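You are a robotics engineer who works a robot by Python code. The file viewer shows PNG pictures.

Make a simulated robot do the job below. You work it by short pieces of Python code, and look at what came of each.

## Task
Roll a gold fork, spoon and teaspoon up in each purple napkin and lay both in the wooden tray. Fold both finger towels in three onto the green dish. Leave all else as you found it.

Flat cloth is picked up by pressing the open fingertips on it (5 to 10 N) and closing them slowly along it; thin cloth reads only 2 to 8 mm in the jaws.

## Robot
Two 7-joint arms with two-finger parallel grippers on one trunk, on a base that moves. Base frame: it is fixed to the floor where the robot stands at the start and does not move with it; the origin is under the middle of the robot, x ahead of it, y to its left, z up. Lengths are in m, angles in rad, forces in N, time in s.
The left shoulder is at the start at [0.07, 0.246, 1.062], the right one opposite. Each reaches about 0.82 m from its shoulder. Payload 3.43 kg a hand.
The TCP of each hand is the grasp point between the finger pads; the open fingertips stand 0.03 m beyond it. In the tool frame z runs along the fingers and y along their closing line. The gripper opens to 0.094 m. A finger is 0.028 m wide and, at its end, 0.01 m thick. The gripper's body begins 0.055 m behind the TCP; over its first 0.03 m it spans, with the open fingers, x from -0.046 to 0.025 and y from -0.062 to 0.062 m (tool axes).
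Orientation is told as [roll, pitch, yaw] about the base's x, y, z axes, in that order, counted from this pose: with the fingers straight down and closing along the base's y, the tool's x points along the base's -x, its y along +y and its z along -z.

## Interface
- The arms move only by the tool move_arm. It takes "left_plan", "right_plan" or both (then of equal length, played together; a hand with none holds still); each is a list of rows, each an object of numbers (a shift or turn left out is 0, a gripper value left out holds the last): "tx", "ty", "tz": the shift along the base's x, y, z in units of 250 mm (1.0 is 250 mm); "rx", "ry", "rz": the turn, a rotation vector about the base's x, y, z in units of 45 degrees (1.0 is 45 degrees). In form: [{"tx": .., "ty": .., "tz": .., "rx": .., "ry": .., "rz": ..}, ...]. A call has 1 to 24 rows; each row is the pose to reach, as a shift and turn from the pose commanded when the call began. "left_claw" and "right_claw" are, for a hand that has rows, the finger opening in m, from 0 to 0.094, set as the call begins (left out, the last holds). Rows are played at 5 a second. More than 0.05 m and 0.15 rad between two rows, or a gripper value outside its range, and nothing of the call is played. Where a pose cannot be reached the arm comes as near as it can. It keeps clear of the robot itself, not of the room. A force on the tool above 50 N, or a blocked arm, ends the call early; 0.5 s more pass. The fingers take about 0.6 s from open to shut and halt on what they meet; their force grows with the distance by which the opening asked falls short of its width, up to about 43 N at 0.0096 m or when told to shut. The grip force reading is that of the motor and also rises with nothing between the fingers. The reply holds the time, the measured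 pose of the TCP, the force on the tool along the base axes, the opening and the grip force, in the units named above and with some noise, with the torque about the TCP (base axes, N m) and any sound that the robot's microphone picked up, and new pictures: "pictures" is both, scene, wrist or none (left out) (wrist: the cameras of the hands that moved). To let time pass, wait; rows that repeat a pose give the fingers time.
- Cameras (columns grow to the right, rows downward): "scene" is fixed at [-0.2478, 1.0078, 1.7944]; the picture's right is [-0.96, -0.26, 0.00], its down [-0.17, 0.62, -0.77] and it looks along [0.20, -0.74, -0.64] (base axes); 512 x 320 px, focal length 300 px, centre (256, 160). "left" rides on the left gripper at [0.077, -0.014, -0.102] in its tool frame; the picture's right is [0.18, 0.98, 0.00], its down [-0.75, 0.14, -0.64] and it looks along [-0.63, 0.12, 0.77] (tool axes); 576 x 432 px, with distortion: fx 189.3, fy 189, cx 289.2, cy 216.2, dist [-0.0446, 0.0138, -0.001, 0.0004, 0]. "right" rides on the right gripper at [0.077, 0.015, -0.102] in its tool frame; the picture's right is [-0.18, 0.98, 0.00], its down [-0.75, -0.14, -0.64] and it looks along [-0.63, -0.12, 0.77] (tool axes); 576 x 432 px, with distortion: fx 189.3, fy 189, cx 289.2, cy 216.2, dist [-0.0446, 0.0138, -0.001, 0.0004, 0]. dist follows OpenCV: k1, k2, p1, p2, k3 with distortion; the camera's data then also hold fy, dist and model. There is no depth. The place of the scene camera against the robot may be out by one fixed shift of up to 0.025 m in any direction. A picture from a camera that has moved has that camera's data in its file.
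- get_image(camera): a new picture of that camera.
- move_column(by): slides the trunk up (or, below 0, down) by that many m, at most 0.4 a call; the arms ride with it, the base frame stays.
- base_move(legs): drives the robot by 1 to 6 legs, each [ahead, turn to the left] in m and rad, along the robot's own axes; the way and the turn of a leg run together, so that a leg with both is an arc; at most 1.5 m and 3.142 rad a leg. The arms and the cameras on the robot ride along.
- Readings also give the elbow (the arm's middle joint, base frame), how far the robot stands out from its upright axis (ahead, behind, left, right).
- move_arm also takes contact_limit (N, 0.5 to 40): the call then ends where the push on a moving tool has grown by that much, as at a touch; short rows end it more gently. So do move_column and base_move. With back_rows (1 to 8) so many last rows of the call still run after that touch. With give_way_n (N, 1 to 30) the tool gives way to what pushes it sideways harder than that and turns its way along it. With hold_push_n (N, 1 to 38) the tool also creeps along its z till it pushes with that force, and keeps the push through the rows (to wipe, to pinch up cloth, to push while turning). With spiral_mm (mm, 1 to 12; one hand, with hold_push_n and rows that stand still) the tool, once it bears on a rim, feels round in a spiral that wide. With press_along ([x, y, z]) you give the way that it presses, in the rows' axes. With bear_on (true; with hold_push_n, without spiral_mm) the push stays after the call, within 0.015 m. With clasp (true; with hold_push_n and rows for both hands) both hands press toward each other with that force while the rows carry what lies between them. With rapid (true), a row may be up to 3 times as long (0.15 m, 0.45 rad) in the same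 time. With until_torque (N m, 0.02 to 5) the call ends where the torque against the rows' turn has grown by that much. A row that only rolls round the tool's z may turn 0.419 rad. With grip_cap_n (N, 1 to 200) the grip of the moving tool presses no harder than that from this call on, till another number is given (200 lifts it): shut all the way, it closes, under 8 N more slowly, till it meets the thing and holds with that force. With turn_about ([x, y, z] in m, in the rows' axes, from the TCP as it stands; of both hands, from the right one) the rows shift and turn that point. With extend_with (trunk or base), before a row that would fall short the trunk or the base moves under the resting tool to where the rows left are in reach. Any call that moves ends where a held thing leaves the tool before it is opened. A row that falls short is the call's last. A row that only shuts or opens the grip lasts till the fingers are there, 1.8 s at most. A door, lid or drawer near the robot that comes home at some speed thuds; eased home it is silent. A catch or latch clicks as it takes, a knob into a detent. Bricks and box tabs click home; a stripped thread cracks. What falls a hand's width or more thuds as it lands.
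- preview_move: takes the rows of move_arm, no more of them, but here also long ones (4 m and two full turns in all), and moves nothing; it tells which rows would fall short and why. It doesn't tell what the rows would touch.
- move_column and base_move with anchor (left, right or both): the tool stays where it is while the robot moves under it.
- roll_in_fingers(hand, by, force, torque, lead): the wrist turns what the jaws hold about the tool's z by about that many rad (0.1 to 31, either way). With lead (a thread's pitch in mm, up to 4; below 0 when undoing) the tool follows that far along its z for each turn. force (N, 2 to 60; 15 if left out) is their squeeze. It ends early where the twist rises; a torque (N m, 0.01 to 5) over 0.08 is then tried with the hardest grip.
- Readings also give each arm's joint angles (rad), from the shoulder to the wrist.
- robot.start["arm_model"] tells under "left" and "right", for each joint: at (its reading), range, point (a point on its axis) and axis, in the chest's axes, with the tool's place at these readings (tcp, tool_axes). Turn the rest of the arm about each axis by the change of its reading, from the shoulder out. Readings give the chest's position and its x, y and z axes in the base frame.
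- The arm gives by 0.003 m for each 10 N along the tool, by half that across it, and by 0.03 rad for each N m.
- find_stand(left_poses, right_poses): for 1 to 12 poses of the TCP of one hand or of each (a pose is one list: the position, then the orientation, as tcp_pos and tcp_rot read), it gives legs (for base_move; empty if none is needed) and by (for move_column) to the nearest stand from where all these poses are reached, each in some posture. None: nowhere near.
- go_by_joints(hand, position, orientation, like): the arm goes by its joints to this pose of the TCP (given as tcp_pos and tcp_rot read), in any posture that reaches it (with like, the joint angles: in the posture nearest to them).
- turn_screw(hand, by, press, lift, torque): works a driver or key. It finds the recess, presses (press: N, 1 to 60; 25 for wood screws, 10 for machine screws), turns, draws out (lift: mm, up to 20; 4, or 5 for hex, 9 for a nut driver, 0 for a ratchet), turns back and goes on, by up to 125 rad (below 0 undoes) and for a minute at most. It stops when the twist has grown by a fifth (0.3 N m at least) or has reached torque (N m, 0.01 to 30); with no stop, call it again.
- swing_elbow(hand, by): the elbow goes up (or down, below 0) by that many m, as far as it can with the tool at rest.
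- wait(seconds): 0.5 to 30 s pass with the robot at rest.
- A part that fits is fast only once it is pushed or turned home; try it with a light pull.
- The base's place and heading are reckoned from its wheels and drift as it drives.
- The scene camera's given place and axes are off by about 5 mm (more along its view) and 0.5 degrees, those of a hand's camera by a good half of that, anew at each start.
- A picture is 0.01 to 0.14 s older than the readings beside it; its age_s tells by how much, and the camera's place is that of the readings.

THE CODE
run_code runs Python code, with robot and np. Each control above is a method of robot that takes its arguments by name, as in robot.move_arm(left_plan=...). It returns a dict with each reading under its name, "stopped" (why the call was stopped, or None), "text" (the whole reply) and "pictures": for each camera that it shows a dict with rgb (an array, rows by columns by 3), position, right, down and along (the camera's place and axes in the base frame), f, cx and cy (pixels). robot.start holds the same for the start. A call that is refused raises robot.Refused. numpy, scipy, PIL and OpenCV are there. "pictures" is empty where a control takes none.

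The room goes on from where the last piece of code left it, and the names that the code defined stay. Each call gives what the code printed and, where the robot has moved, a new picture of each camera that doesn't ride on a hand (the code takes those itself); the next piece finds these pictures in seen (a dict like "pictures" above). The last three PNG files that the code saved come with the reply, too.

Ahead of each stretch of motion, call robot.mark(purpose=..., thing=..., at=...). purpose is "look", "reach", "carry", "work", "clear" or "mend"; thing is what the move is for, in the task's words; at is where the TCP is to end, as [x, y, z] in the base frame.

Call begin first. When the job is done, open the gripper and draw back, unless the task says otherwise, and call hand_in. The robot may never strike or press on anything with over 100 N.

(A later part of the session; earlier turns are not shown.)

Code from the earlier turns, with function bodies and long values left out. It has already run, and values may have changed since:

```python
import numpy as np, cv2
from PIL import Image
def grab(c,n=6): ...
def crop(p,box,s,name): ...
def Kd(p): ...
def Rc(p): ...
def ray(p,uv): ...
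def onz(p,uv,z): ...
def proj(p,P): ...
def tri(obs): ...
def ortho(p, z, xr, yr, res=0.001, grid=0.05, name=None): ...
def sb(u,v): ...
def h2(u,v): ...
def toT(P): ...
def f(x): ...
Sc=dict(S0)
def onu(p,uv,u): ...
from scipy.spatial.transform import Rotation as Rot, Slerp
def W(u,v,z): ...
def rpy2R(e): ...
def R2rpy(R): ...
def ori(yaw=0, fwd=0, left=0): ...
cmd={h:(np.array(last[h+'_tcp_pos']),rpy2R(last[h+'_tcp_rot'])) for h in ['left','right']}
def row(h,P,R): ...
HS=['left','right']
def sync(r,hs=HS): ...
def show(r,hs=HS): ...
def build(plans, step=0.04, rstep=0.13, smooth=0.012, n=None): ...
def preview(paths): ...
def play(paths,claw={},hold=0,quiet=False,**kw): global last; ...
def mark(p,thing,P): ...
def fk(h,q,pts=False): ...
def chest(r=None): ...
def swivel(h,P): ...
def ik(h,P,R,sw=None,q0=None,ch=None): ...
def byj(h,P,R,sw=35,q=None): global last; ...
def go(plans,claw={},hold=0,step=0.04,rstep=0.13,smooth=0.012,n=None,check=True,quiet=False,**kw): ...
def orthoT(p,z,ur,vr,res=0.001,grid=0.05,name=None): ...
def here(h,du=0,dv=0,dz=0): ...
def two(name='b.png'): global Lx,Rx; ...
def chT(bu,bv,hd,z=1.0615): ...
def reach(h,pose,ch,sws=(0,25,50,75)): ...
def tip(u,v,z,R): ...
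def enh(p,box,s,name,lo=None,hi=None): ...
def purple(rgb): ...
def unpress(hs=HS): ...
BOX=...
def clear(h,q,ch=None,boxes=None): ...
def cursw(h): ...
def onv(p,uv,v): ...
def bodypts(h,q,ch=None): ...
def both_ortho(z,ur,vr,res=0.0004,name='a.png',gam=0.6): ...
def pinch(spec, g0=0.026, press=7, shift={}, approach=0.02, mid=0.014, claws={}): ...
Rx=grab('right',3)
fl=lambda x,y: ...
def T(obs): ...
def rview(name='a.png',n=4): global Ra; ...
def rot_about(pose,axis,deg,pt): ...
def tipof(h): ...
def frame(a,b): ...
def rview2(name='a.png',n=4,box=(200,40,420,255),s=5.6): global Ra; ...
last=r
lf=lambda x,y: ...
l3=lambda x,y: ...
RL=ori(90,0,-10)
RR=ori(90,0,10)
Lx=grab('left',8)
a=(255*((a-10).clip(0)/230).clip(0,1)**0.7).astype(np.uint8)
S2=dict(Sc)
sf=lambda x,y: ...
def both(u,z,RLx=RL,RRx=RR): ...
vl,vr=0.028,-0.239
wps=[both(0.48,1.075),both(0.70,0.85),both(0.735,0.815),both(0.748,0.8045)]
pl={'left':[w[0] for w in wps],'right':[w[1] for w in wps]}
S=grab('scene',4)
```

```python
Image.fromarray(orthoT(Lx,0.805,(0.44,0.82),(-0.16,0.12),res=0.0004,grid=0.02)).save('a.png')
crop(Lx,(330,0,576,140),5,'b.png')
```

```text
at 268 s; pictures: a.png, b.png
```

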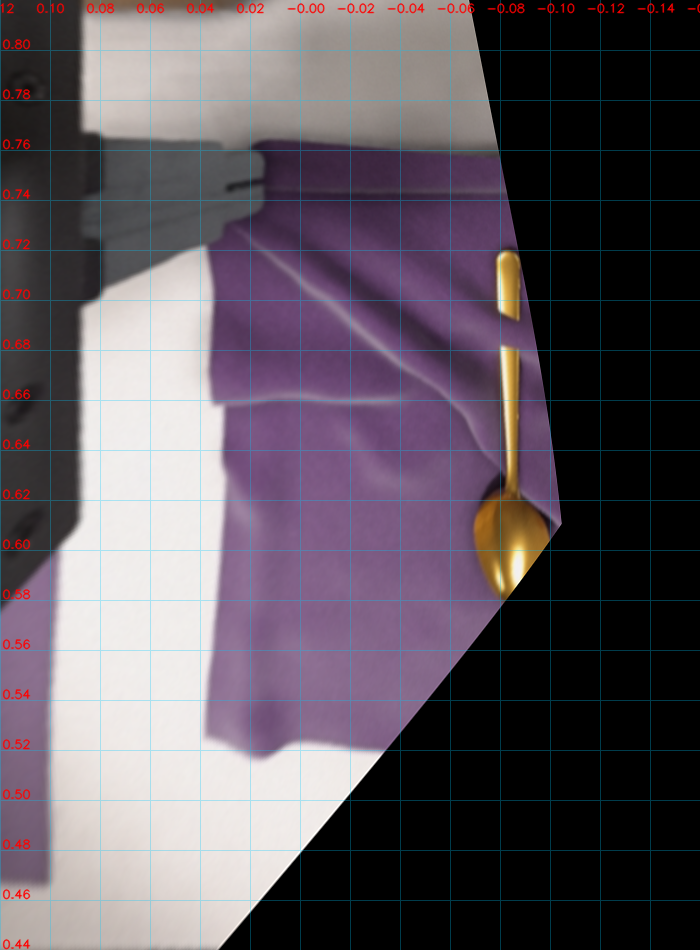

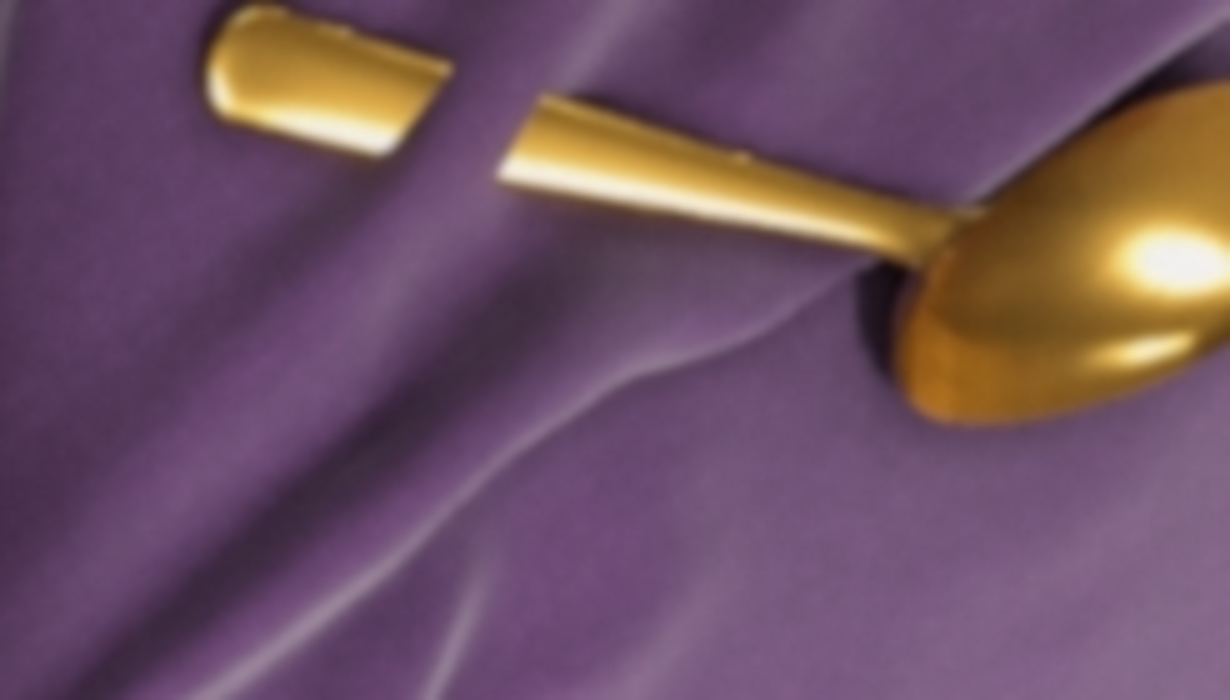

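```python
Rx=grab('right',8)
Image.fromarray(orthoT(Rx,0.802,(0.40,0.82),(-0.32,0.12),res=0.0004,grid=0.02)).save('a.png')
a=Rx['rgb'][110:310,330:576].astype(float);a=(255*((a-10).clip(0)/230).clip(0,1)**0.7).astype(np.uint8)
Image.fromarray(a).resize((1230,1000),Image.BICUBIC).save('b.png')
a=Lx['rgb'][0:280,250:576].astype(float);a=(255*((a-10).clip(0)/230).clip(0,1)**0.7).astype(np.uint8)
Image.fromarray(a).resize((1304,1120),Image.BICUBIC).save('c.png')
```

```text
at 268 s; pictures: a.png, b.png, c.png
```

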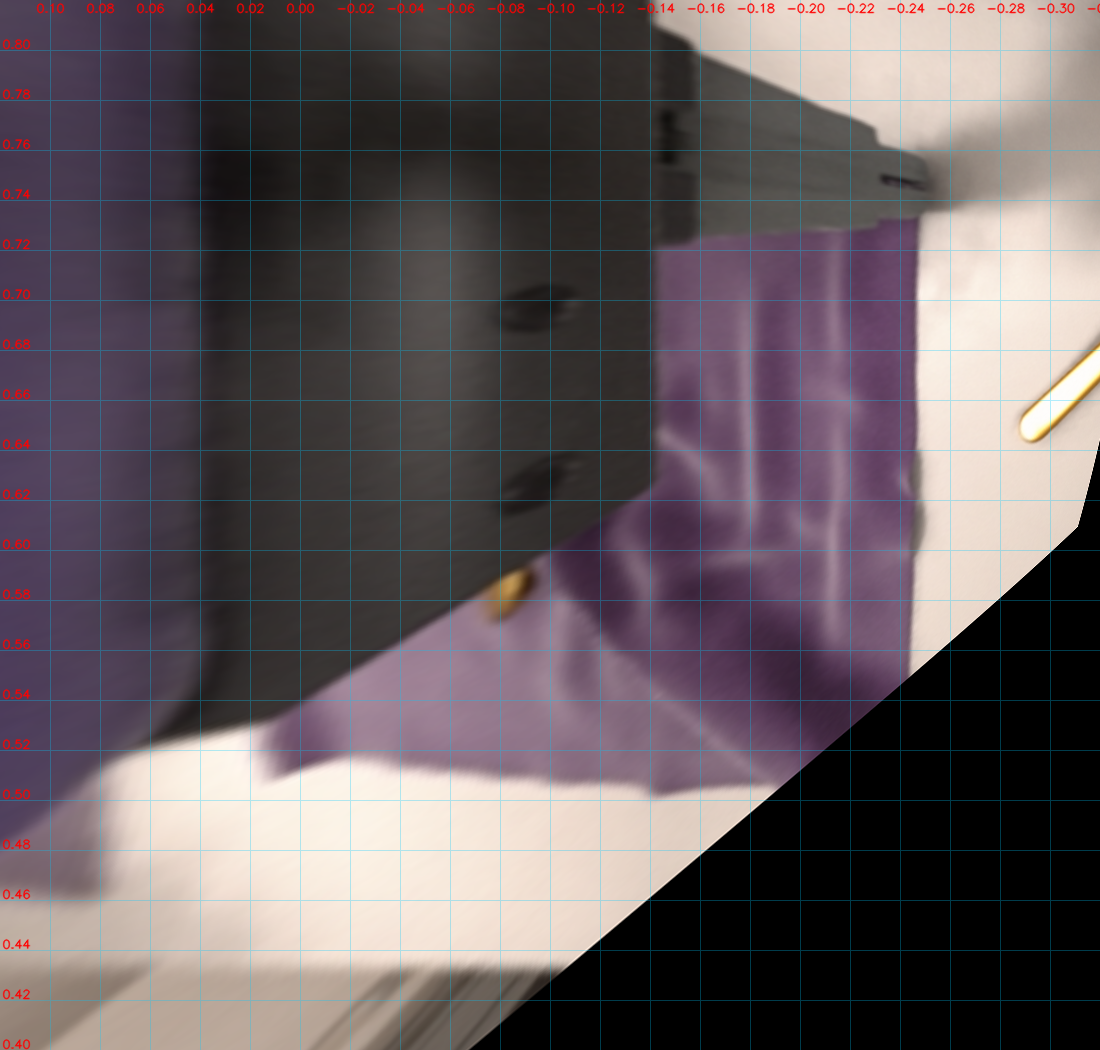

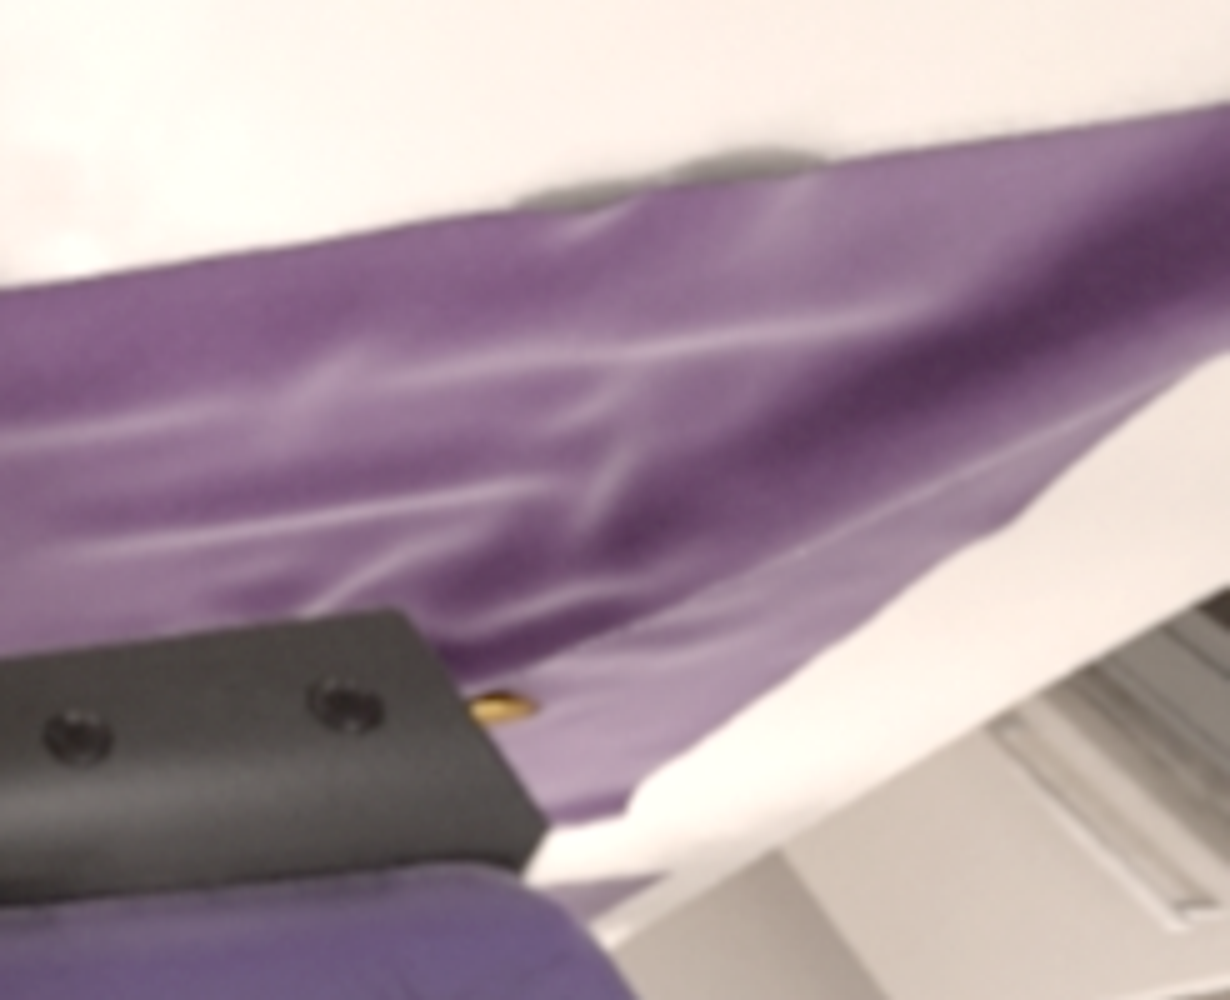

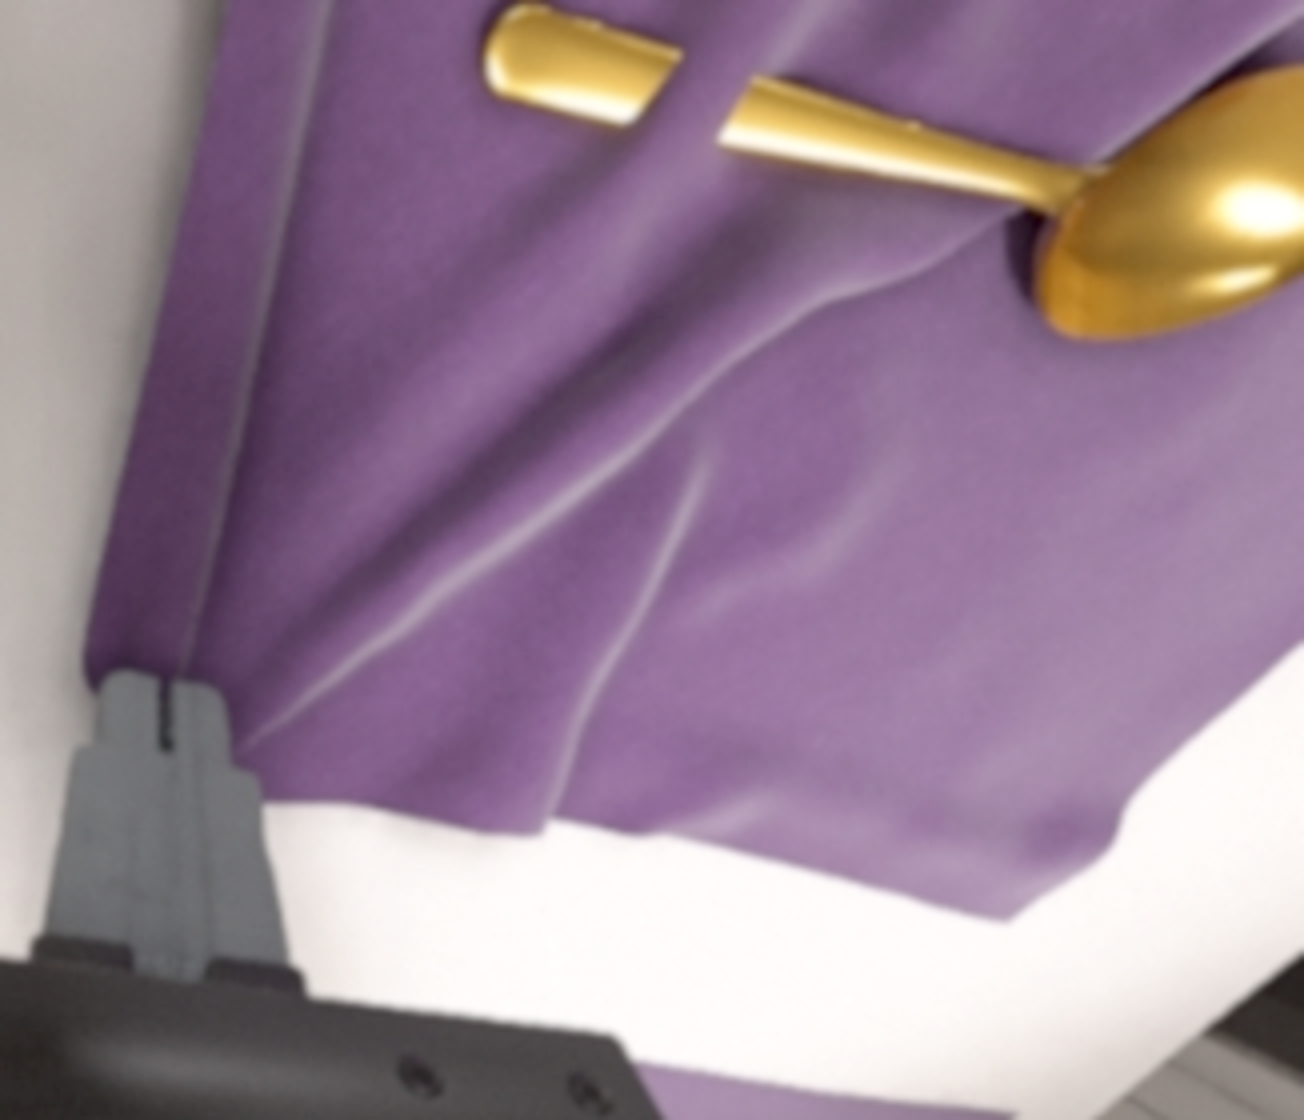

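```python
RLh=ori(180,-30,0);RRt=ori(0,15,0)
pl={'left':[tip(0.765,0.028,0.812,RL),tip(0.755,0.01,0.85,ori(110,-5,-8)),tip(0.712,-0.084,0.845,RLh)],
    'right':[tip(0.765,-0.239,0.808,RR),tip(0.745,-0.235,0.85,ori(75,2,8)),tip(0.625,-0.084,0.86,RRt)]}
paths=build(pl,step=0.035)
print(preview(paths))
```

```text
every row is in reach
at 268 s; pictures: scene
```

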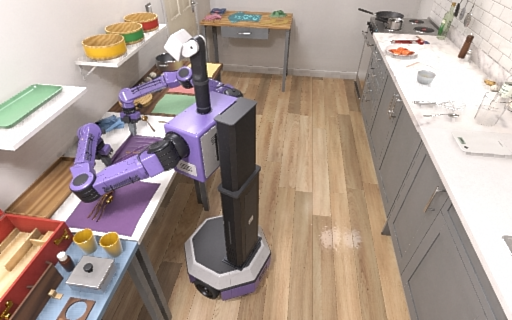

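```python
print(BOX); print(cursw('left'),cursw('right'))
for sw in (cursw('left'),80,65):
    q,e,pp,s=ik('left',*tip(0.70,-0.084,0.806,RLh),sw=sw);print(sw,q.round(2),e,[toT(p).round(2) for p in pp[3:]],clear('left',q))
```

```text
{'shelf': ([0.775, -0.08, 1.15], [1.03, 0.385, 1.172]), 'wall': ([1.022, -2, 0], [1.2, 3, 3]), 'redbox': ([0.655, 0.42, 0.78], [0.93, 0.85, 0.925]), 'lid': ([0.9, 0.42, 0.9], [1.02, 0.85, 1.2]), 'cups': ([0.43, 0.42, 0.78], [0.61, 0.52, 0.905]), 'dish': ([0.86, -0.06, 1.17], [1.02, 0.28, 1.195])}
101.20417790481669 57.85599016339612
101.20417790481669 [ 1.34  0.39  1.75  1.14 -0.51 -2.27 -1.19] 7.629907341316461e-07 [array([0.62, 0.2 , 1.01]), array([0.7 , 0.12, 1.  ]), array([ 0.81, -0.08,  1.  ]), array([ 0.78, -0.08,  0.95])] {}
80 [ 1.57  0.39  1.36  1.14 -0.36 -2.01 -1.42] 6.626432169119556e-07 [array([0.63, 0.19, 1.06]), array([0.71, 0.11, 1.04]), array([ 0.81, -0.08,  1.  ]), array([ 0.78, -0.08,  0.95])] {}
65 [ 1.72  0.34  1.09  1.14 -0.21 -1.86 -1.58] 6.116677843197061e-07 [array([0.63, 0.18, 1.09]), array([0.7 , 0.1 , 1.07]), array([ 0.81, -0.08,  1.  ]), array([ 0.78, -0.08,  0.95])] {}
at 268 s; pictures: none, as the robot has not moved
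```

```python
mark('mend','gold teaspoon',pl['right'][-1][0])
play({h:[cmd[h]] for h in HS},claw={'left':0.024,'right':0.026},quiet=True)
go(pl,step=0.035)
two('b.png')
both_ortho(0.806,(0.50,0.80),(-0.26,0.10),res=0.0005)
```

```text
t 272.5 stopped: None base [0.1917, 0.0226, -0.223] chest z 1.0626
  left uvz [ 0.727  -0.0839  0.8714] zax [-0.5   0.   -0.86] yax [-0. -1.  0.] F [1.8 1.2 1. ] gap 0.0241 gf 0.1 elb [0.63 0.19 1.07] q [ 1.61  0.38  1.41  1.09 -0.27 -2.14 -1.34]
  right uvz [ 0.6177 -0.0832  0.8889] zax [ 0.25 -0.   -0.97] yax [ 0.  1. -0.] F [ 0.3 -1.1  0.1] gap 0.0255 gf 0.1 elb [ 0.36 -0.23  1.29] q [ 2.6  -0.24  0.75  1.82 -0.39 -0.7   1.02]
  > left joints allow a turn about the tool's z of: [2.269, -5.061]
  > right joints allow a turn about the tool's z of: [0.175, -4.712]
at 273 s; pictures: scene, b.png, a.png
```

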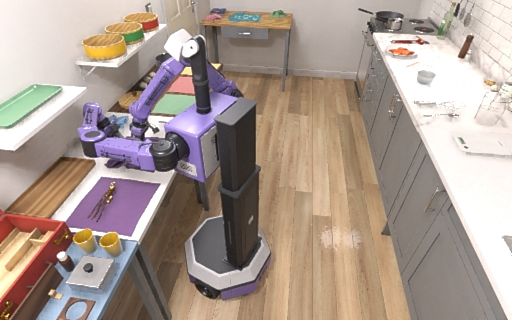

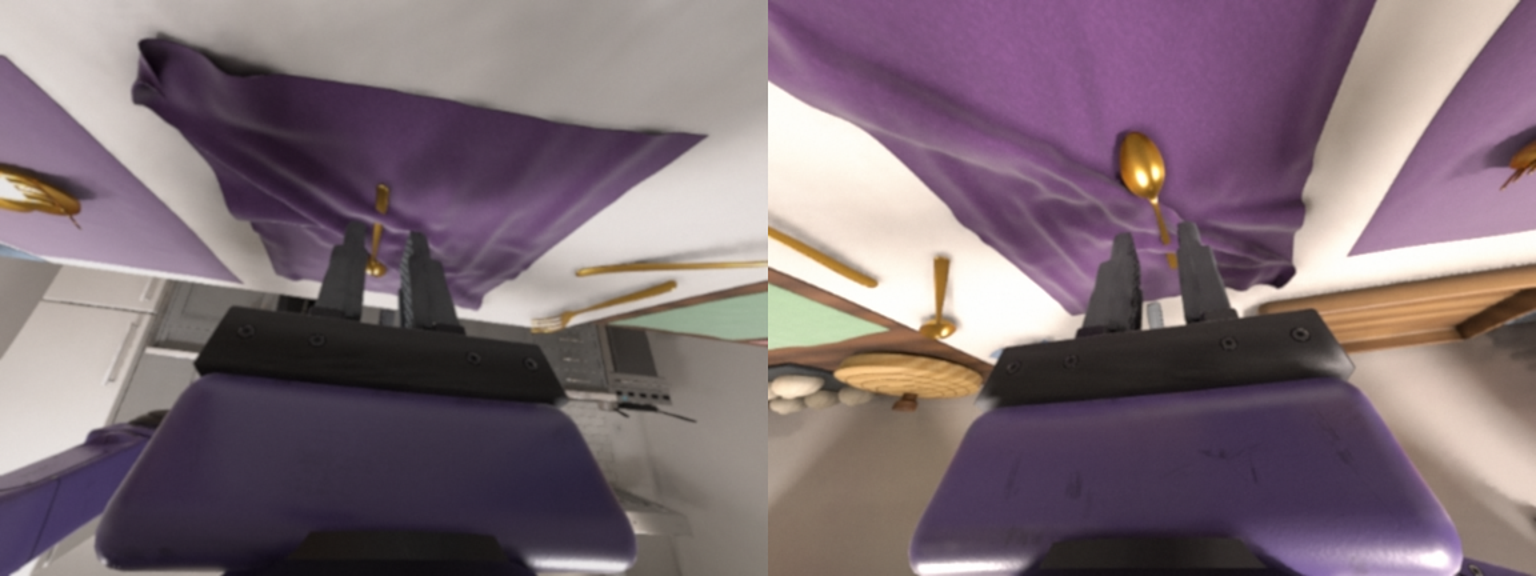

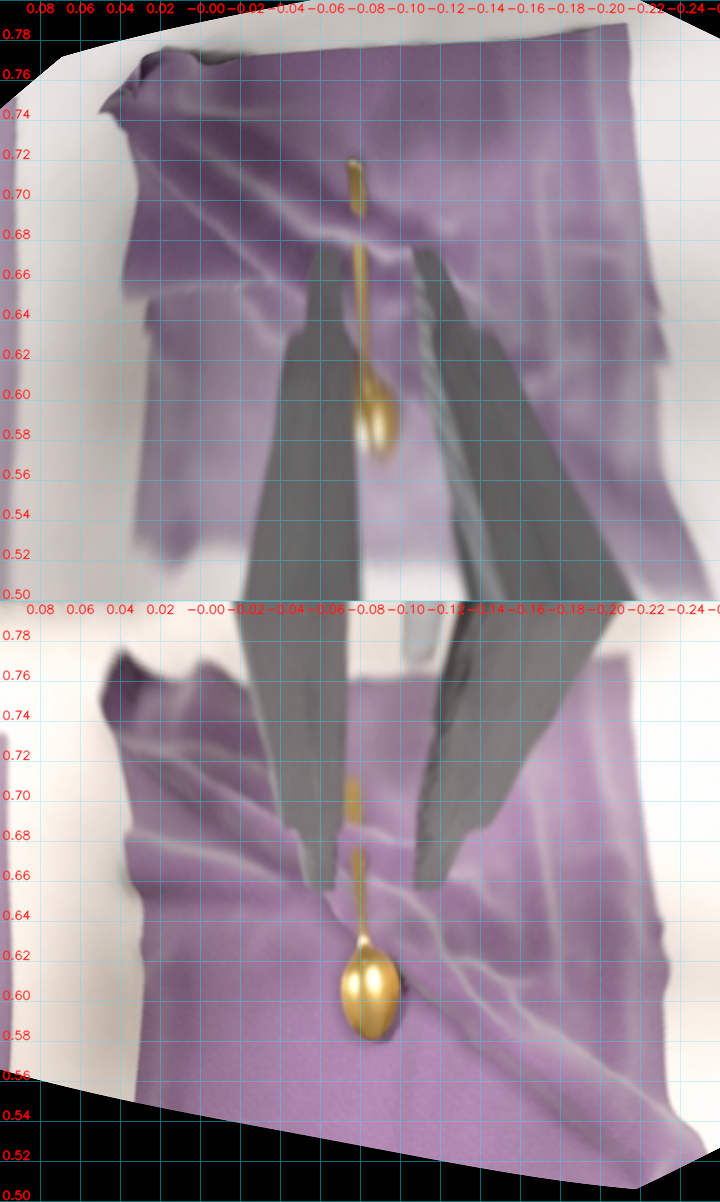

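```python
Lx=grab('left',8);Rx=grab('right',8)
def g_(p,box,s,gam=0.6):
    a=p['rgb'][box[1]:box[3],box[0]:box[2]].astype(float);a=(255*((a-8).clip(0)/220).clip(0,1)**gam).astype(np.uint8)
    return np.array(Image.fromarray(a).resize((a.shape[1]*s,a.shape[0]*s),Image.BICUBIC))
Image.fromarray(np.hstack([g_(Lx,(250,90,320,220),9),g_(Rx,(255,90,325,220),9)])).save('a.png')
```

```text
at 273 s; pictures: a.png
```

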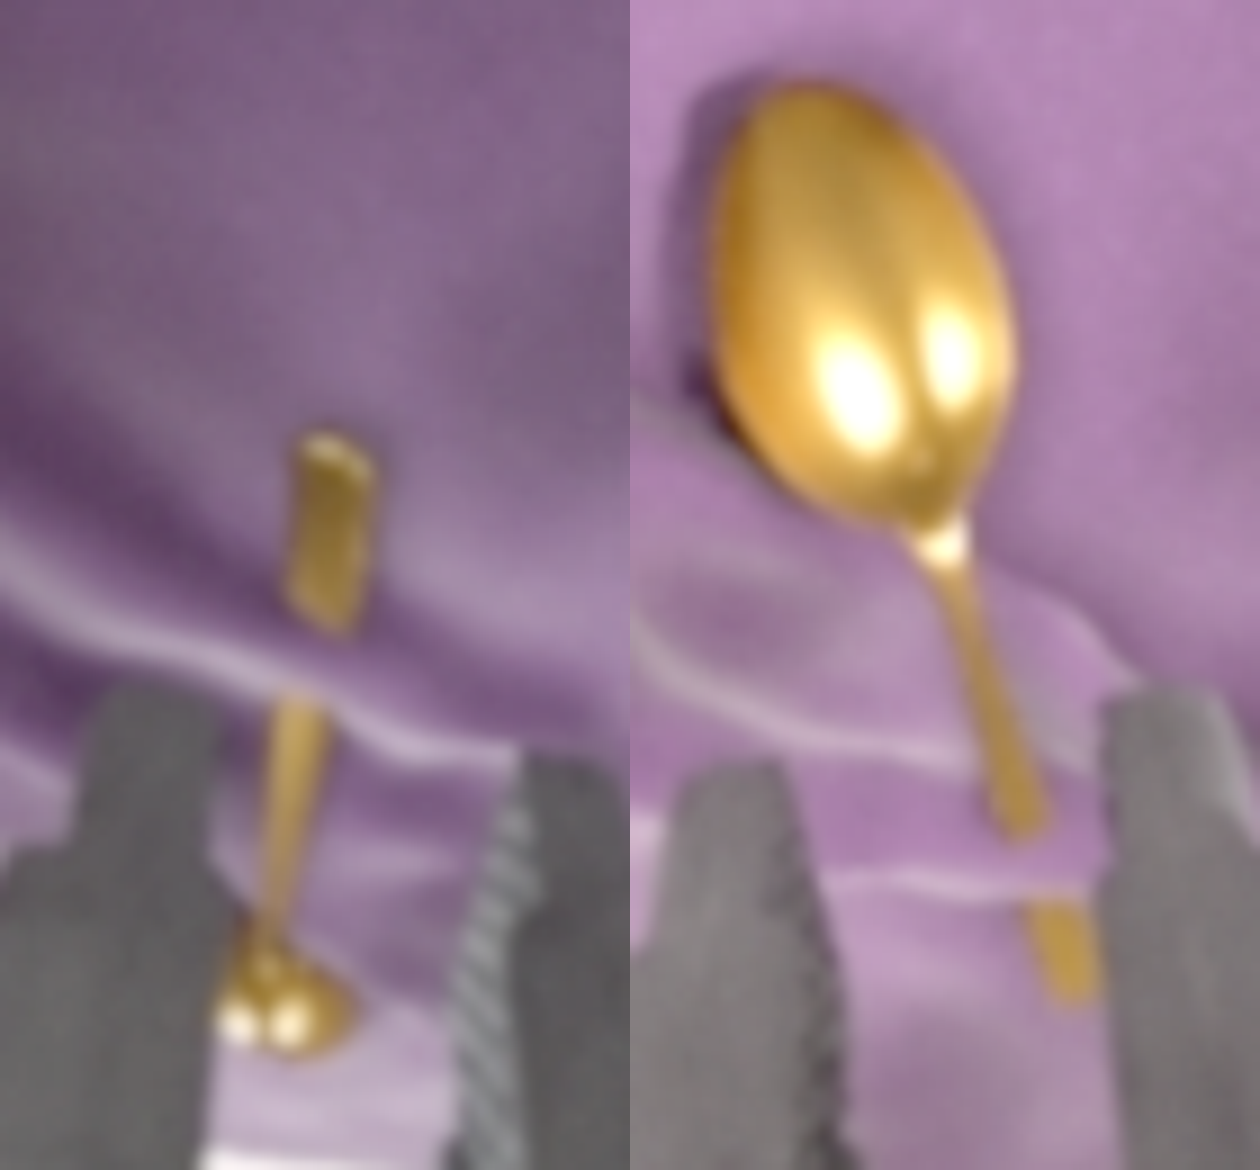

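```python
a_=lambda x,y:(250+x/9-0.5,90+y/9-0.5)
b_=lambda x,y:(255+(x-630)/9-0.5,90+y/9-0.5)
for nm,a,b in [('end',(338,450),(1075,1005)),('strip near',(302,700),(1020,838)),('neck',(272,950),(945,560)),('tip',(295,1058),(812,85))]:
    print(nm,T([(Lx,a_(*a)),(Rx,b_(*b))]))
```

```text
end (array([ 0.7156, -0.0771,  0.803 ]), array([0.0003, 0.0003]))
strip near (array([ 0.677 , -0.0795,  0.8052]), array([0.0003, 0.0003]))
neck (array([ 0.6271, -0.0817,  0.8131]), array([0.0006, 0.0006]))
tip (array([ 0.5802, -0.0876,  0.8091]), array([0.0036, 0.0036]))
at 273 s; pictures: none, as the robot has not moved
```

```python
RRt=ori(3,8,0)
gR=tip(0.640,-0.081,0.8085,RRt);gL=tip(0.702,-0.078,0.811,RLh)
mark('mend','gold teaspoon',gR[0])
go({'left':[tip(0.704,-0.079,0.83,RLh),gL],'right':[tip(0.637,-0.081,0.835,RRt),gR]},claw={'right':0.018},step=0.02,quiet=True)
r=play({'left':[cmd['left']]},hold=3,hold_push_n=8,press_along=[0,0,-1],bear_on=True)
r=play({'right':[gR]},claw={'right':0.0},hold=1)
show(r,['left'])
two('b.png')
```

```text
t 274.7 stopped: None base [0.1917, 0.0226, -0.223] chest z 1.0619
  left uvz [ 0.7168 -0.0778  0.8337] zax [-0.5  -0.   -0.86] yax [-0. -1.  0.] F [2.3 0.7 3.8] gap 0.0241 gf 0.0 elb [0.63 0.2  1.05] q [ 1.55  0.42  1.4   1.16 -0.37 -2.04 -1.4 ]
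  > left joints allow a turn about the tool's z of: [2.269, -5.236]
t 275.9 stopped: None base [0.1917, 0.0226, -0.223] chest z 1.0618
  right uvz [ 0.6353 -0.0801  0.839 ] zax [ 0.14 -0.   -0.99] yax [-0.05  1.   -0.01] F [-0.3 -1.6  1.3] gap 0.0046 gf 41.7 elb [ 0.4  -0.24  1.24] q [ 2.35 -0.25  0.74  1.64 -0.44 -0.83  1.  ]
  > right joints allow a turn about the tool's z of: [0.175, -4.538]
t 275.9 stopped: None base [0.1917, 0.0226, -0.223] chest z 1.0618
  left uvz [ 0.7169 -0.0778  0.8336] zax [-0.5  -0.   -0.86] yax [ 0. -1.  0.] F [1.5 1.2 7.6] gap 0.0241 gf 0.1 elb [0.63 0.2  1.05] q [ 1.55  0.41  1.4   1.15 -0.37 -2.04 -1.4 ]
  > right joints allow a turn about the tool's z of: [0.175, -4.538]
at 276 s; pictures: scene, b.png
```

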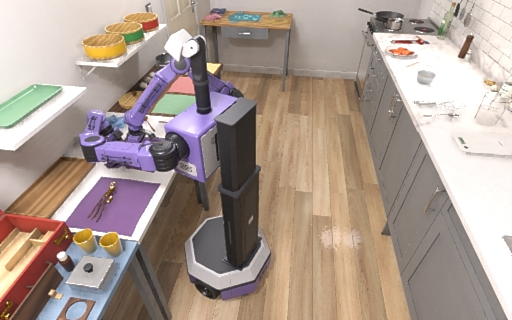

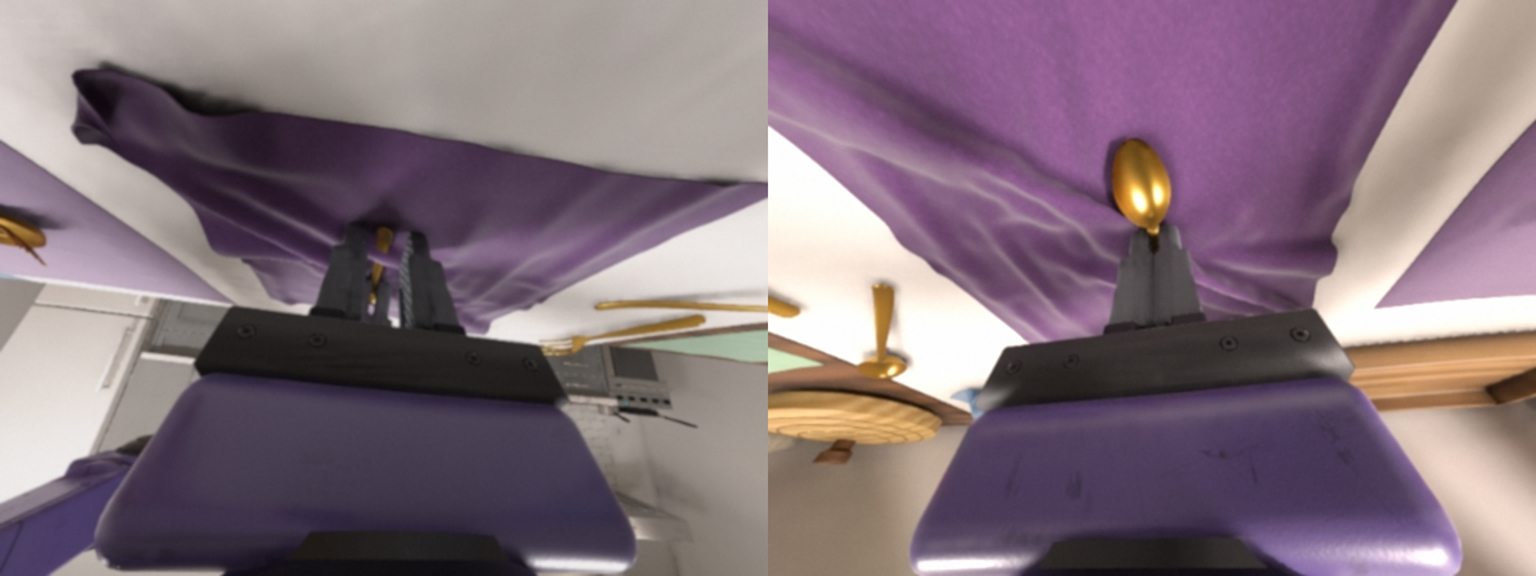

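```python
e=here('right',-0.055,-0.003,0.006)
mark('mend','gold teaspoon',e[0])
r=go({'right':[e]},step=0.01,contact_limit=12)
show(r,['left'])
two('b.png')
```

```text
t 279.3 stopped: None base [0.1917, 0.0226, -0.223] chest z 1.0618
  right uvz [ 0.5806 -0.084   0.8443] zax [ 0.14 -0.   -0.99] yax [-0.05  1.   -0.01] F [ 0.7 -1.7  0.6] gap 0.0046 gf 42.3 elb [ 0.38 -0.24  1.27] q [ 2.5  -0.22  0.77  1.88 -0.46 -0.71  1.04]
  > right joints allow a turn about the tool's z of: [0.175, -4.712]
t 279.3 stopped: None base [0.1917, 0.0226, -0.223] chest z 1.0618
  left uvz [ 0.7166 -0.0779  0.8337] zax [-0.5  -0.   -0.86] yax [-0. -1.  0.] F [1.1 0.2 6.9] gap 0.0241 gf 0.0 elb [0.63 0.2  1.05] q [ 1.56  0.42  1.4   1.16 -0.36 -2.04 -1.4 ]
  > right joints allow a turn about the tool's z of: [0.175, -4.712]
at 279 s; pictures: scene, b.png
```

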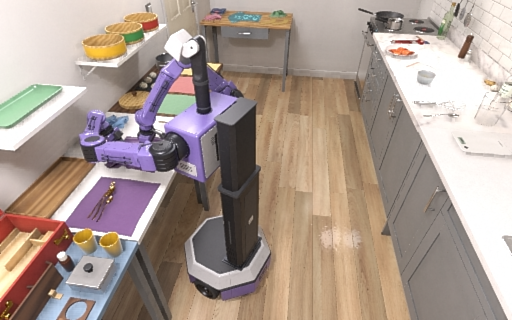

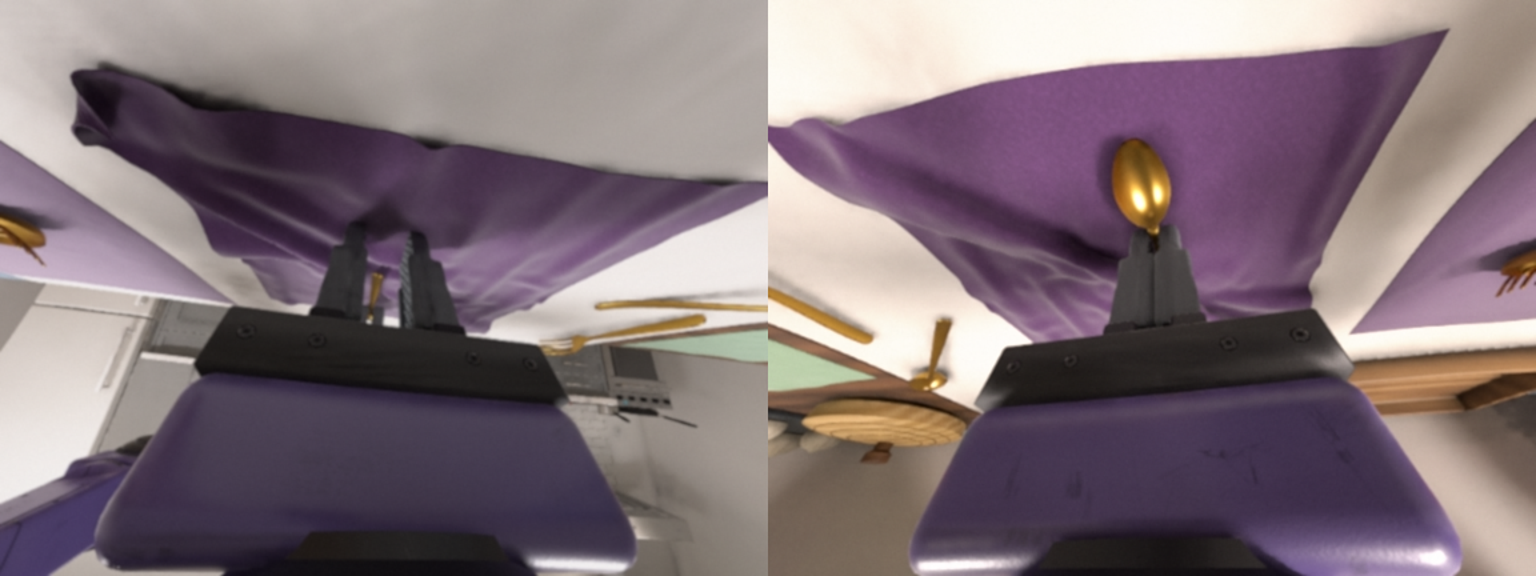

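```python
Image.fromarray(np.hstack([g_(Lx,(240,150,330,260),7),g_(Rx,(200,130,330,240),7)])).save('a.png')
Image.fromarray(orthoT(Rx,0.802,(0.44,0.80),(-0.32,0.12),res=0.0004,grid=0.02)).save('b.png')
```

```text
at 279 s; pictures: a.png, b.png
```

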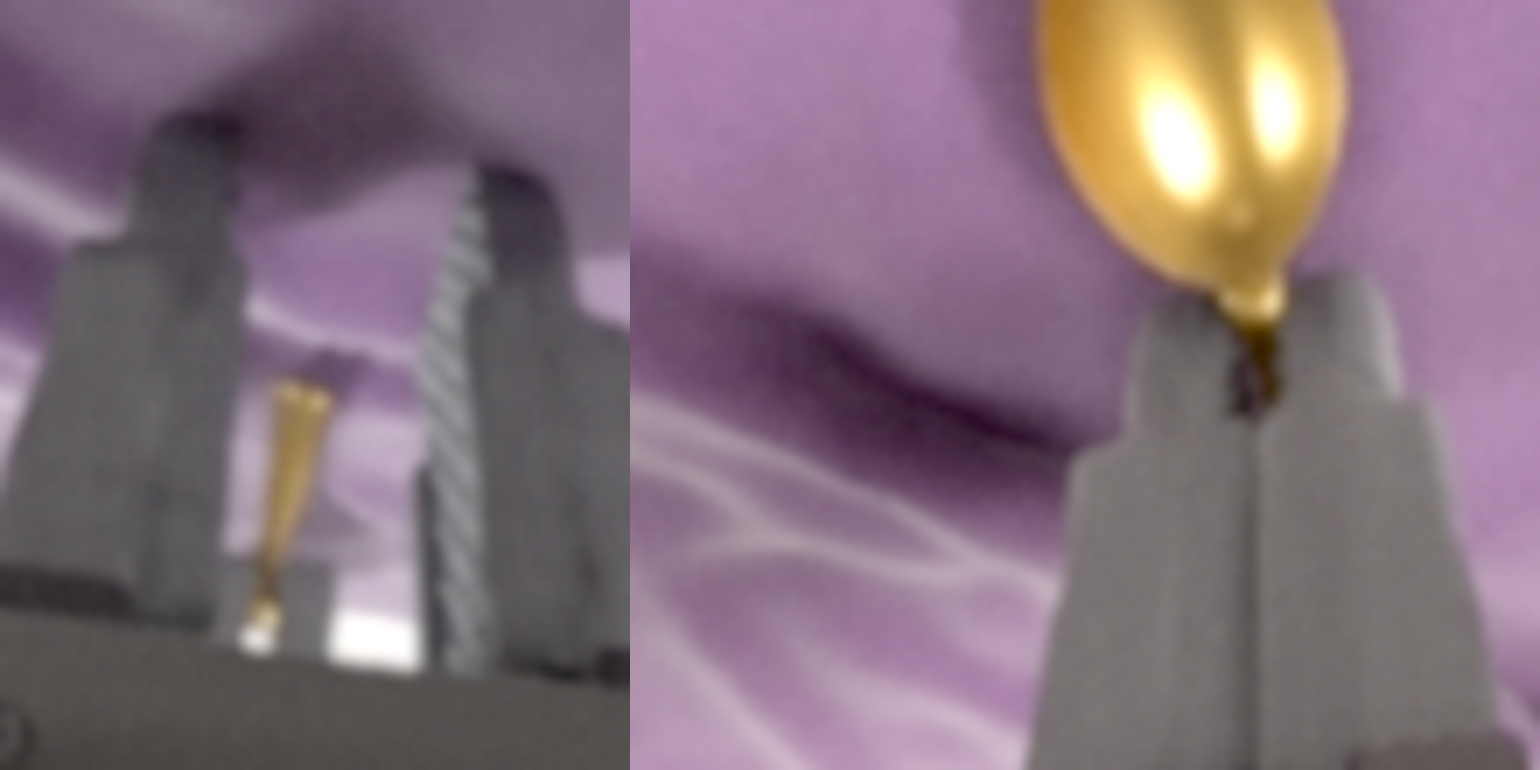

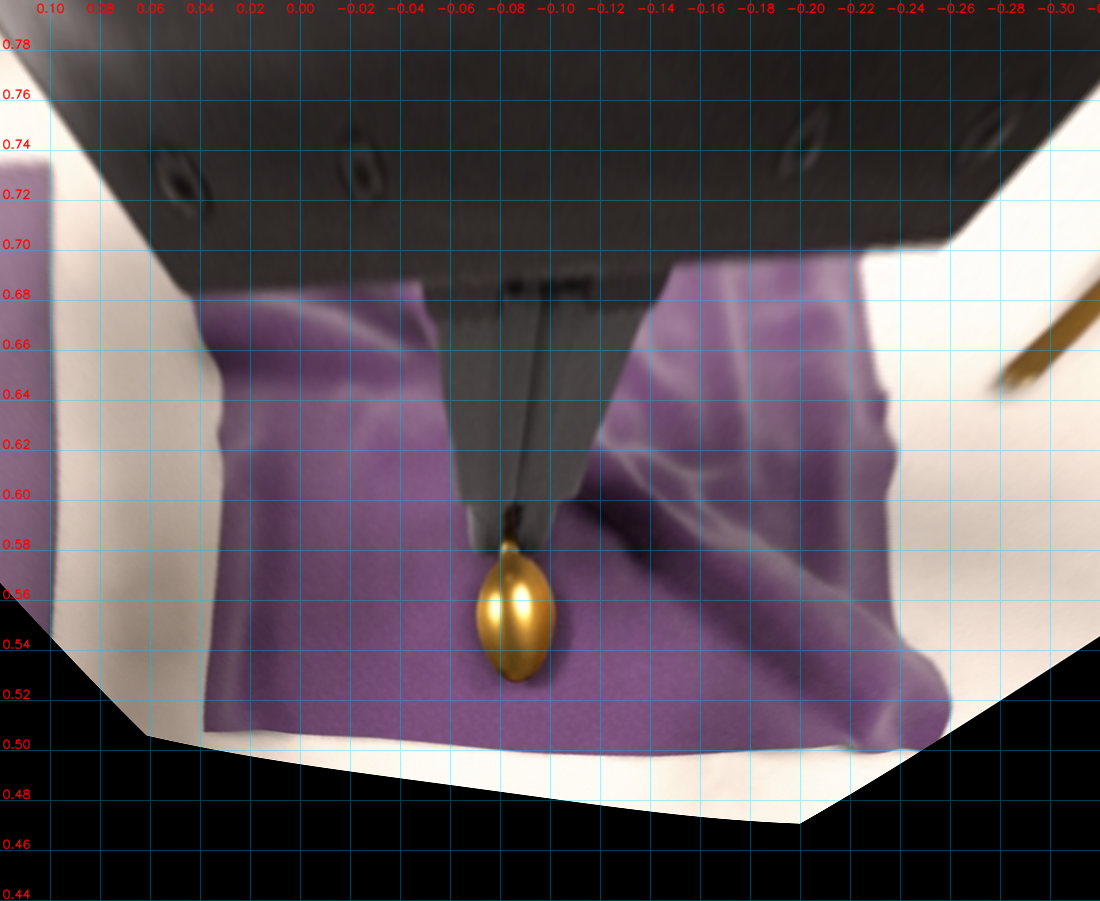

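```python
RTs=Rot.from_euler('z',87,degrees=True).as_matrix()@RRt
RL9=ori(-90)
sync(last,['left'])
pl={'left':[tip(0.708,-0.07,0.84,RLh),tip(0.63,0.01,0.86,ori(225,-12,0)),tip(0.53,0.014,0.83,RL9)],
    'right':[tip(0.585,-0.095,0.845,RRt),tip(0.60,-0.17,0.865,Rot.from_euler('z',45,degrees=True).as_matrix()@RRt),tip(0.635,-0.19,0.875,RTs)]}
mark('mend','purple napkin',pl['left'][-1][0])
go(pl,claw={'left':0.02})
two('b.png')
both_ortho(0.802,(0.46,0.82),(-0.30,0.14),res=0.0006)
```

```text
t 282.7 stopped: None base [0.1917, 0.0226, -0.223] chest z 1.0629
  left uvz [0.5306 0.0144 0.8573] zax [-0.01  0.   -1.  ] yax [ 1.  0. -0.] F [-0.   0.7  0.4] gap 0.0203 gf 0.1 elb [0.59 0.32 1.16] q [ 2.1   0.82  1.03  2.44 -1.01 -1.44  0.69]
  right uvz [ 0.6351 -0.1945  0.9048] zax [ 0.01  0.14 -0.99] yax [-1.    0.   -0.01] F [-0.9 -2.5  0.7] gap 0.0046 gf 41.6 elb [ 0.38 -0.42  1.19] q [ 2.12  0.37  1.02  1.68 -0.59 -1.33 -0.5 ]
  > left joints allow a turn about the tool's z of: [4.363, -3.84]
  > right joints allow a turn about the tool's z of: [3.84, -3.491]
at 283 s; pictures: scene, b.png, a.png
```

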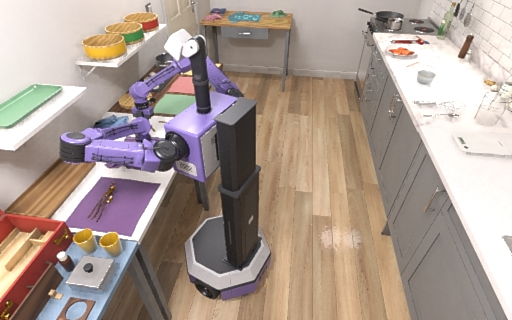

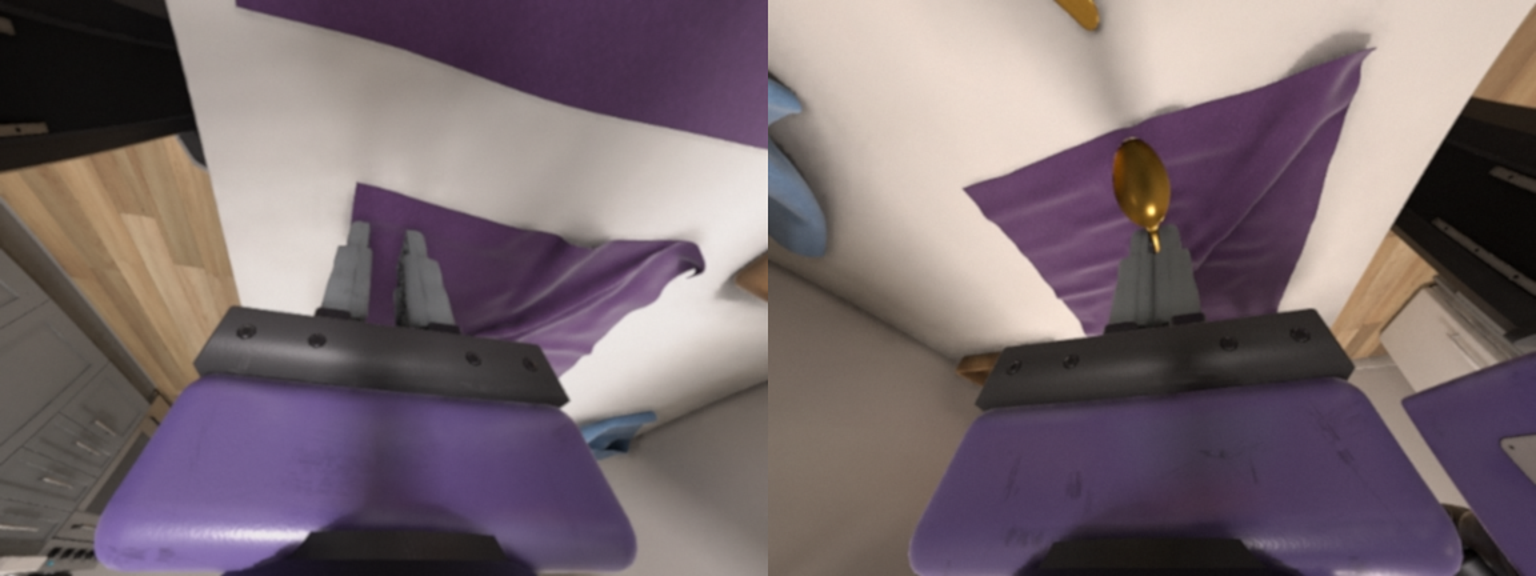

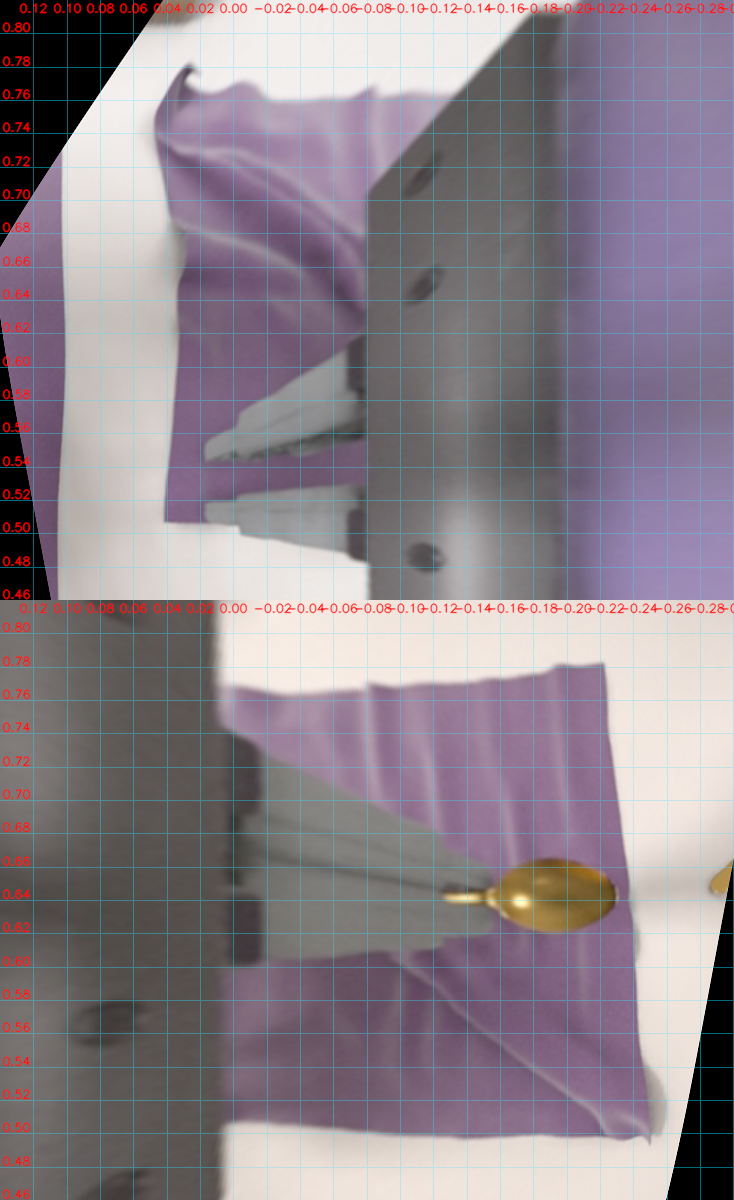

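```python
mark('mend','purple napkin',tip(0.495,0.036,0.801,RL9)[0])
go({'left':[tip(0.531,0.016,0.812,RL9),tip(0.531,0.016,0.8028,RL9)]},step=0.02,quiet=True)
play({'left':[cmd['left']]},hold=1,hold_push_n=4,quiet=True)
p0=cmd['left']
r=play({'left':[(p0[0]+W(-0.034*k/5,0.021*k/5,0),p0[1]) for k in range(1,6)]},hold_push_n=4)
two('b.png')
both_ortho(0.802,(0.44,0.82),(-0.30,0.14),res=0.0006)
```

```text
t 285.3 stopped: None base [0.1917, 0.0226, -0.223] chest z 1.0629
  left uvz [0.5122 0.0277 0.8312] zax [-0.01  0.   -1.  ] yax [ 1.  0. -0.] F [0.6 0.3 3.5] gap 0.0203 gf 0.0 elb [0.59 0.33 1.15] q [ 2.07  0.83  0.96  2.51 -1.15 -1.38  0.74]
  > left hand out of reach, approached as far as the arm can: row 3 (row 3: joint 4 at its end (1 is at the shoulder); short by 0.0 m and 0.0 rad)
  > left joints allow a turn about the tool's z of: [3.84, -4.014]
at 285 s; pictures: scene, b.png, a.png
```

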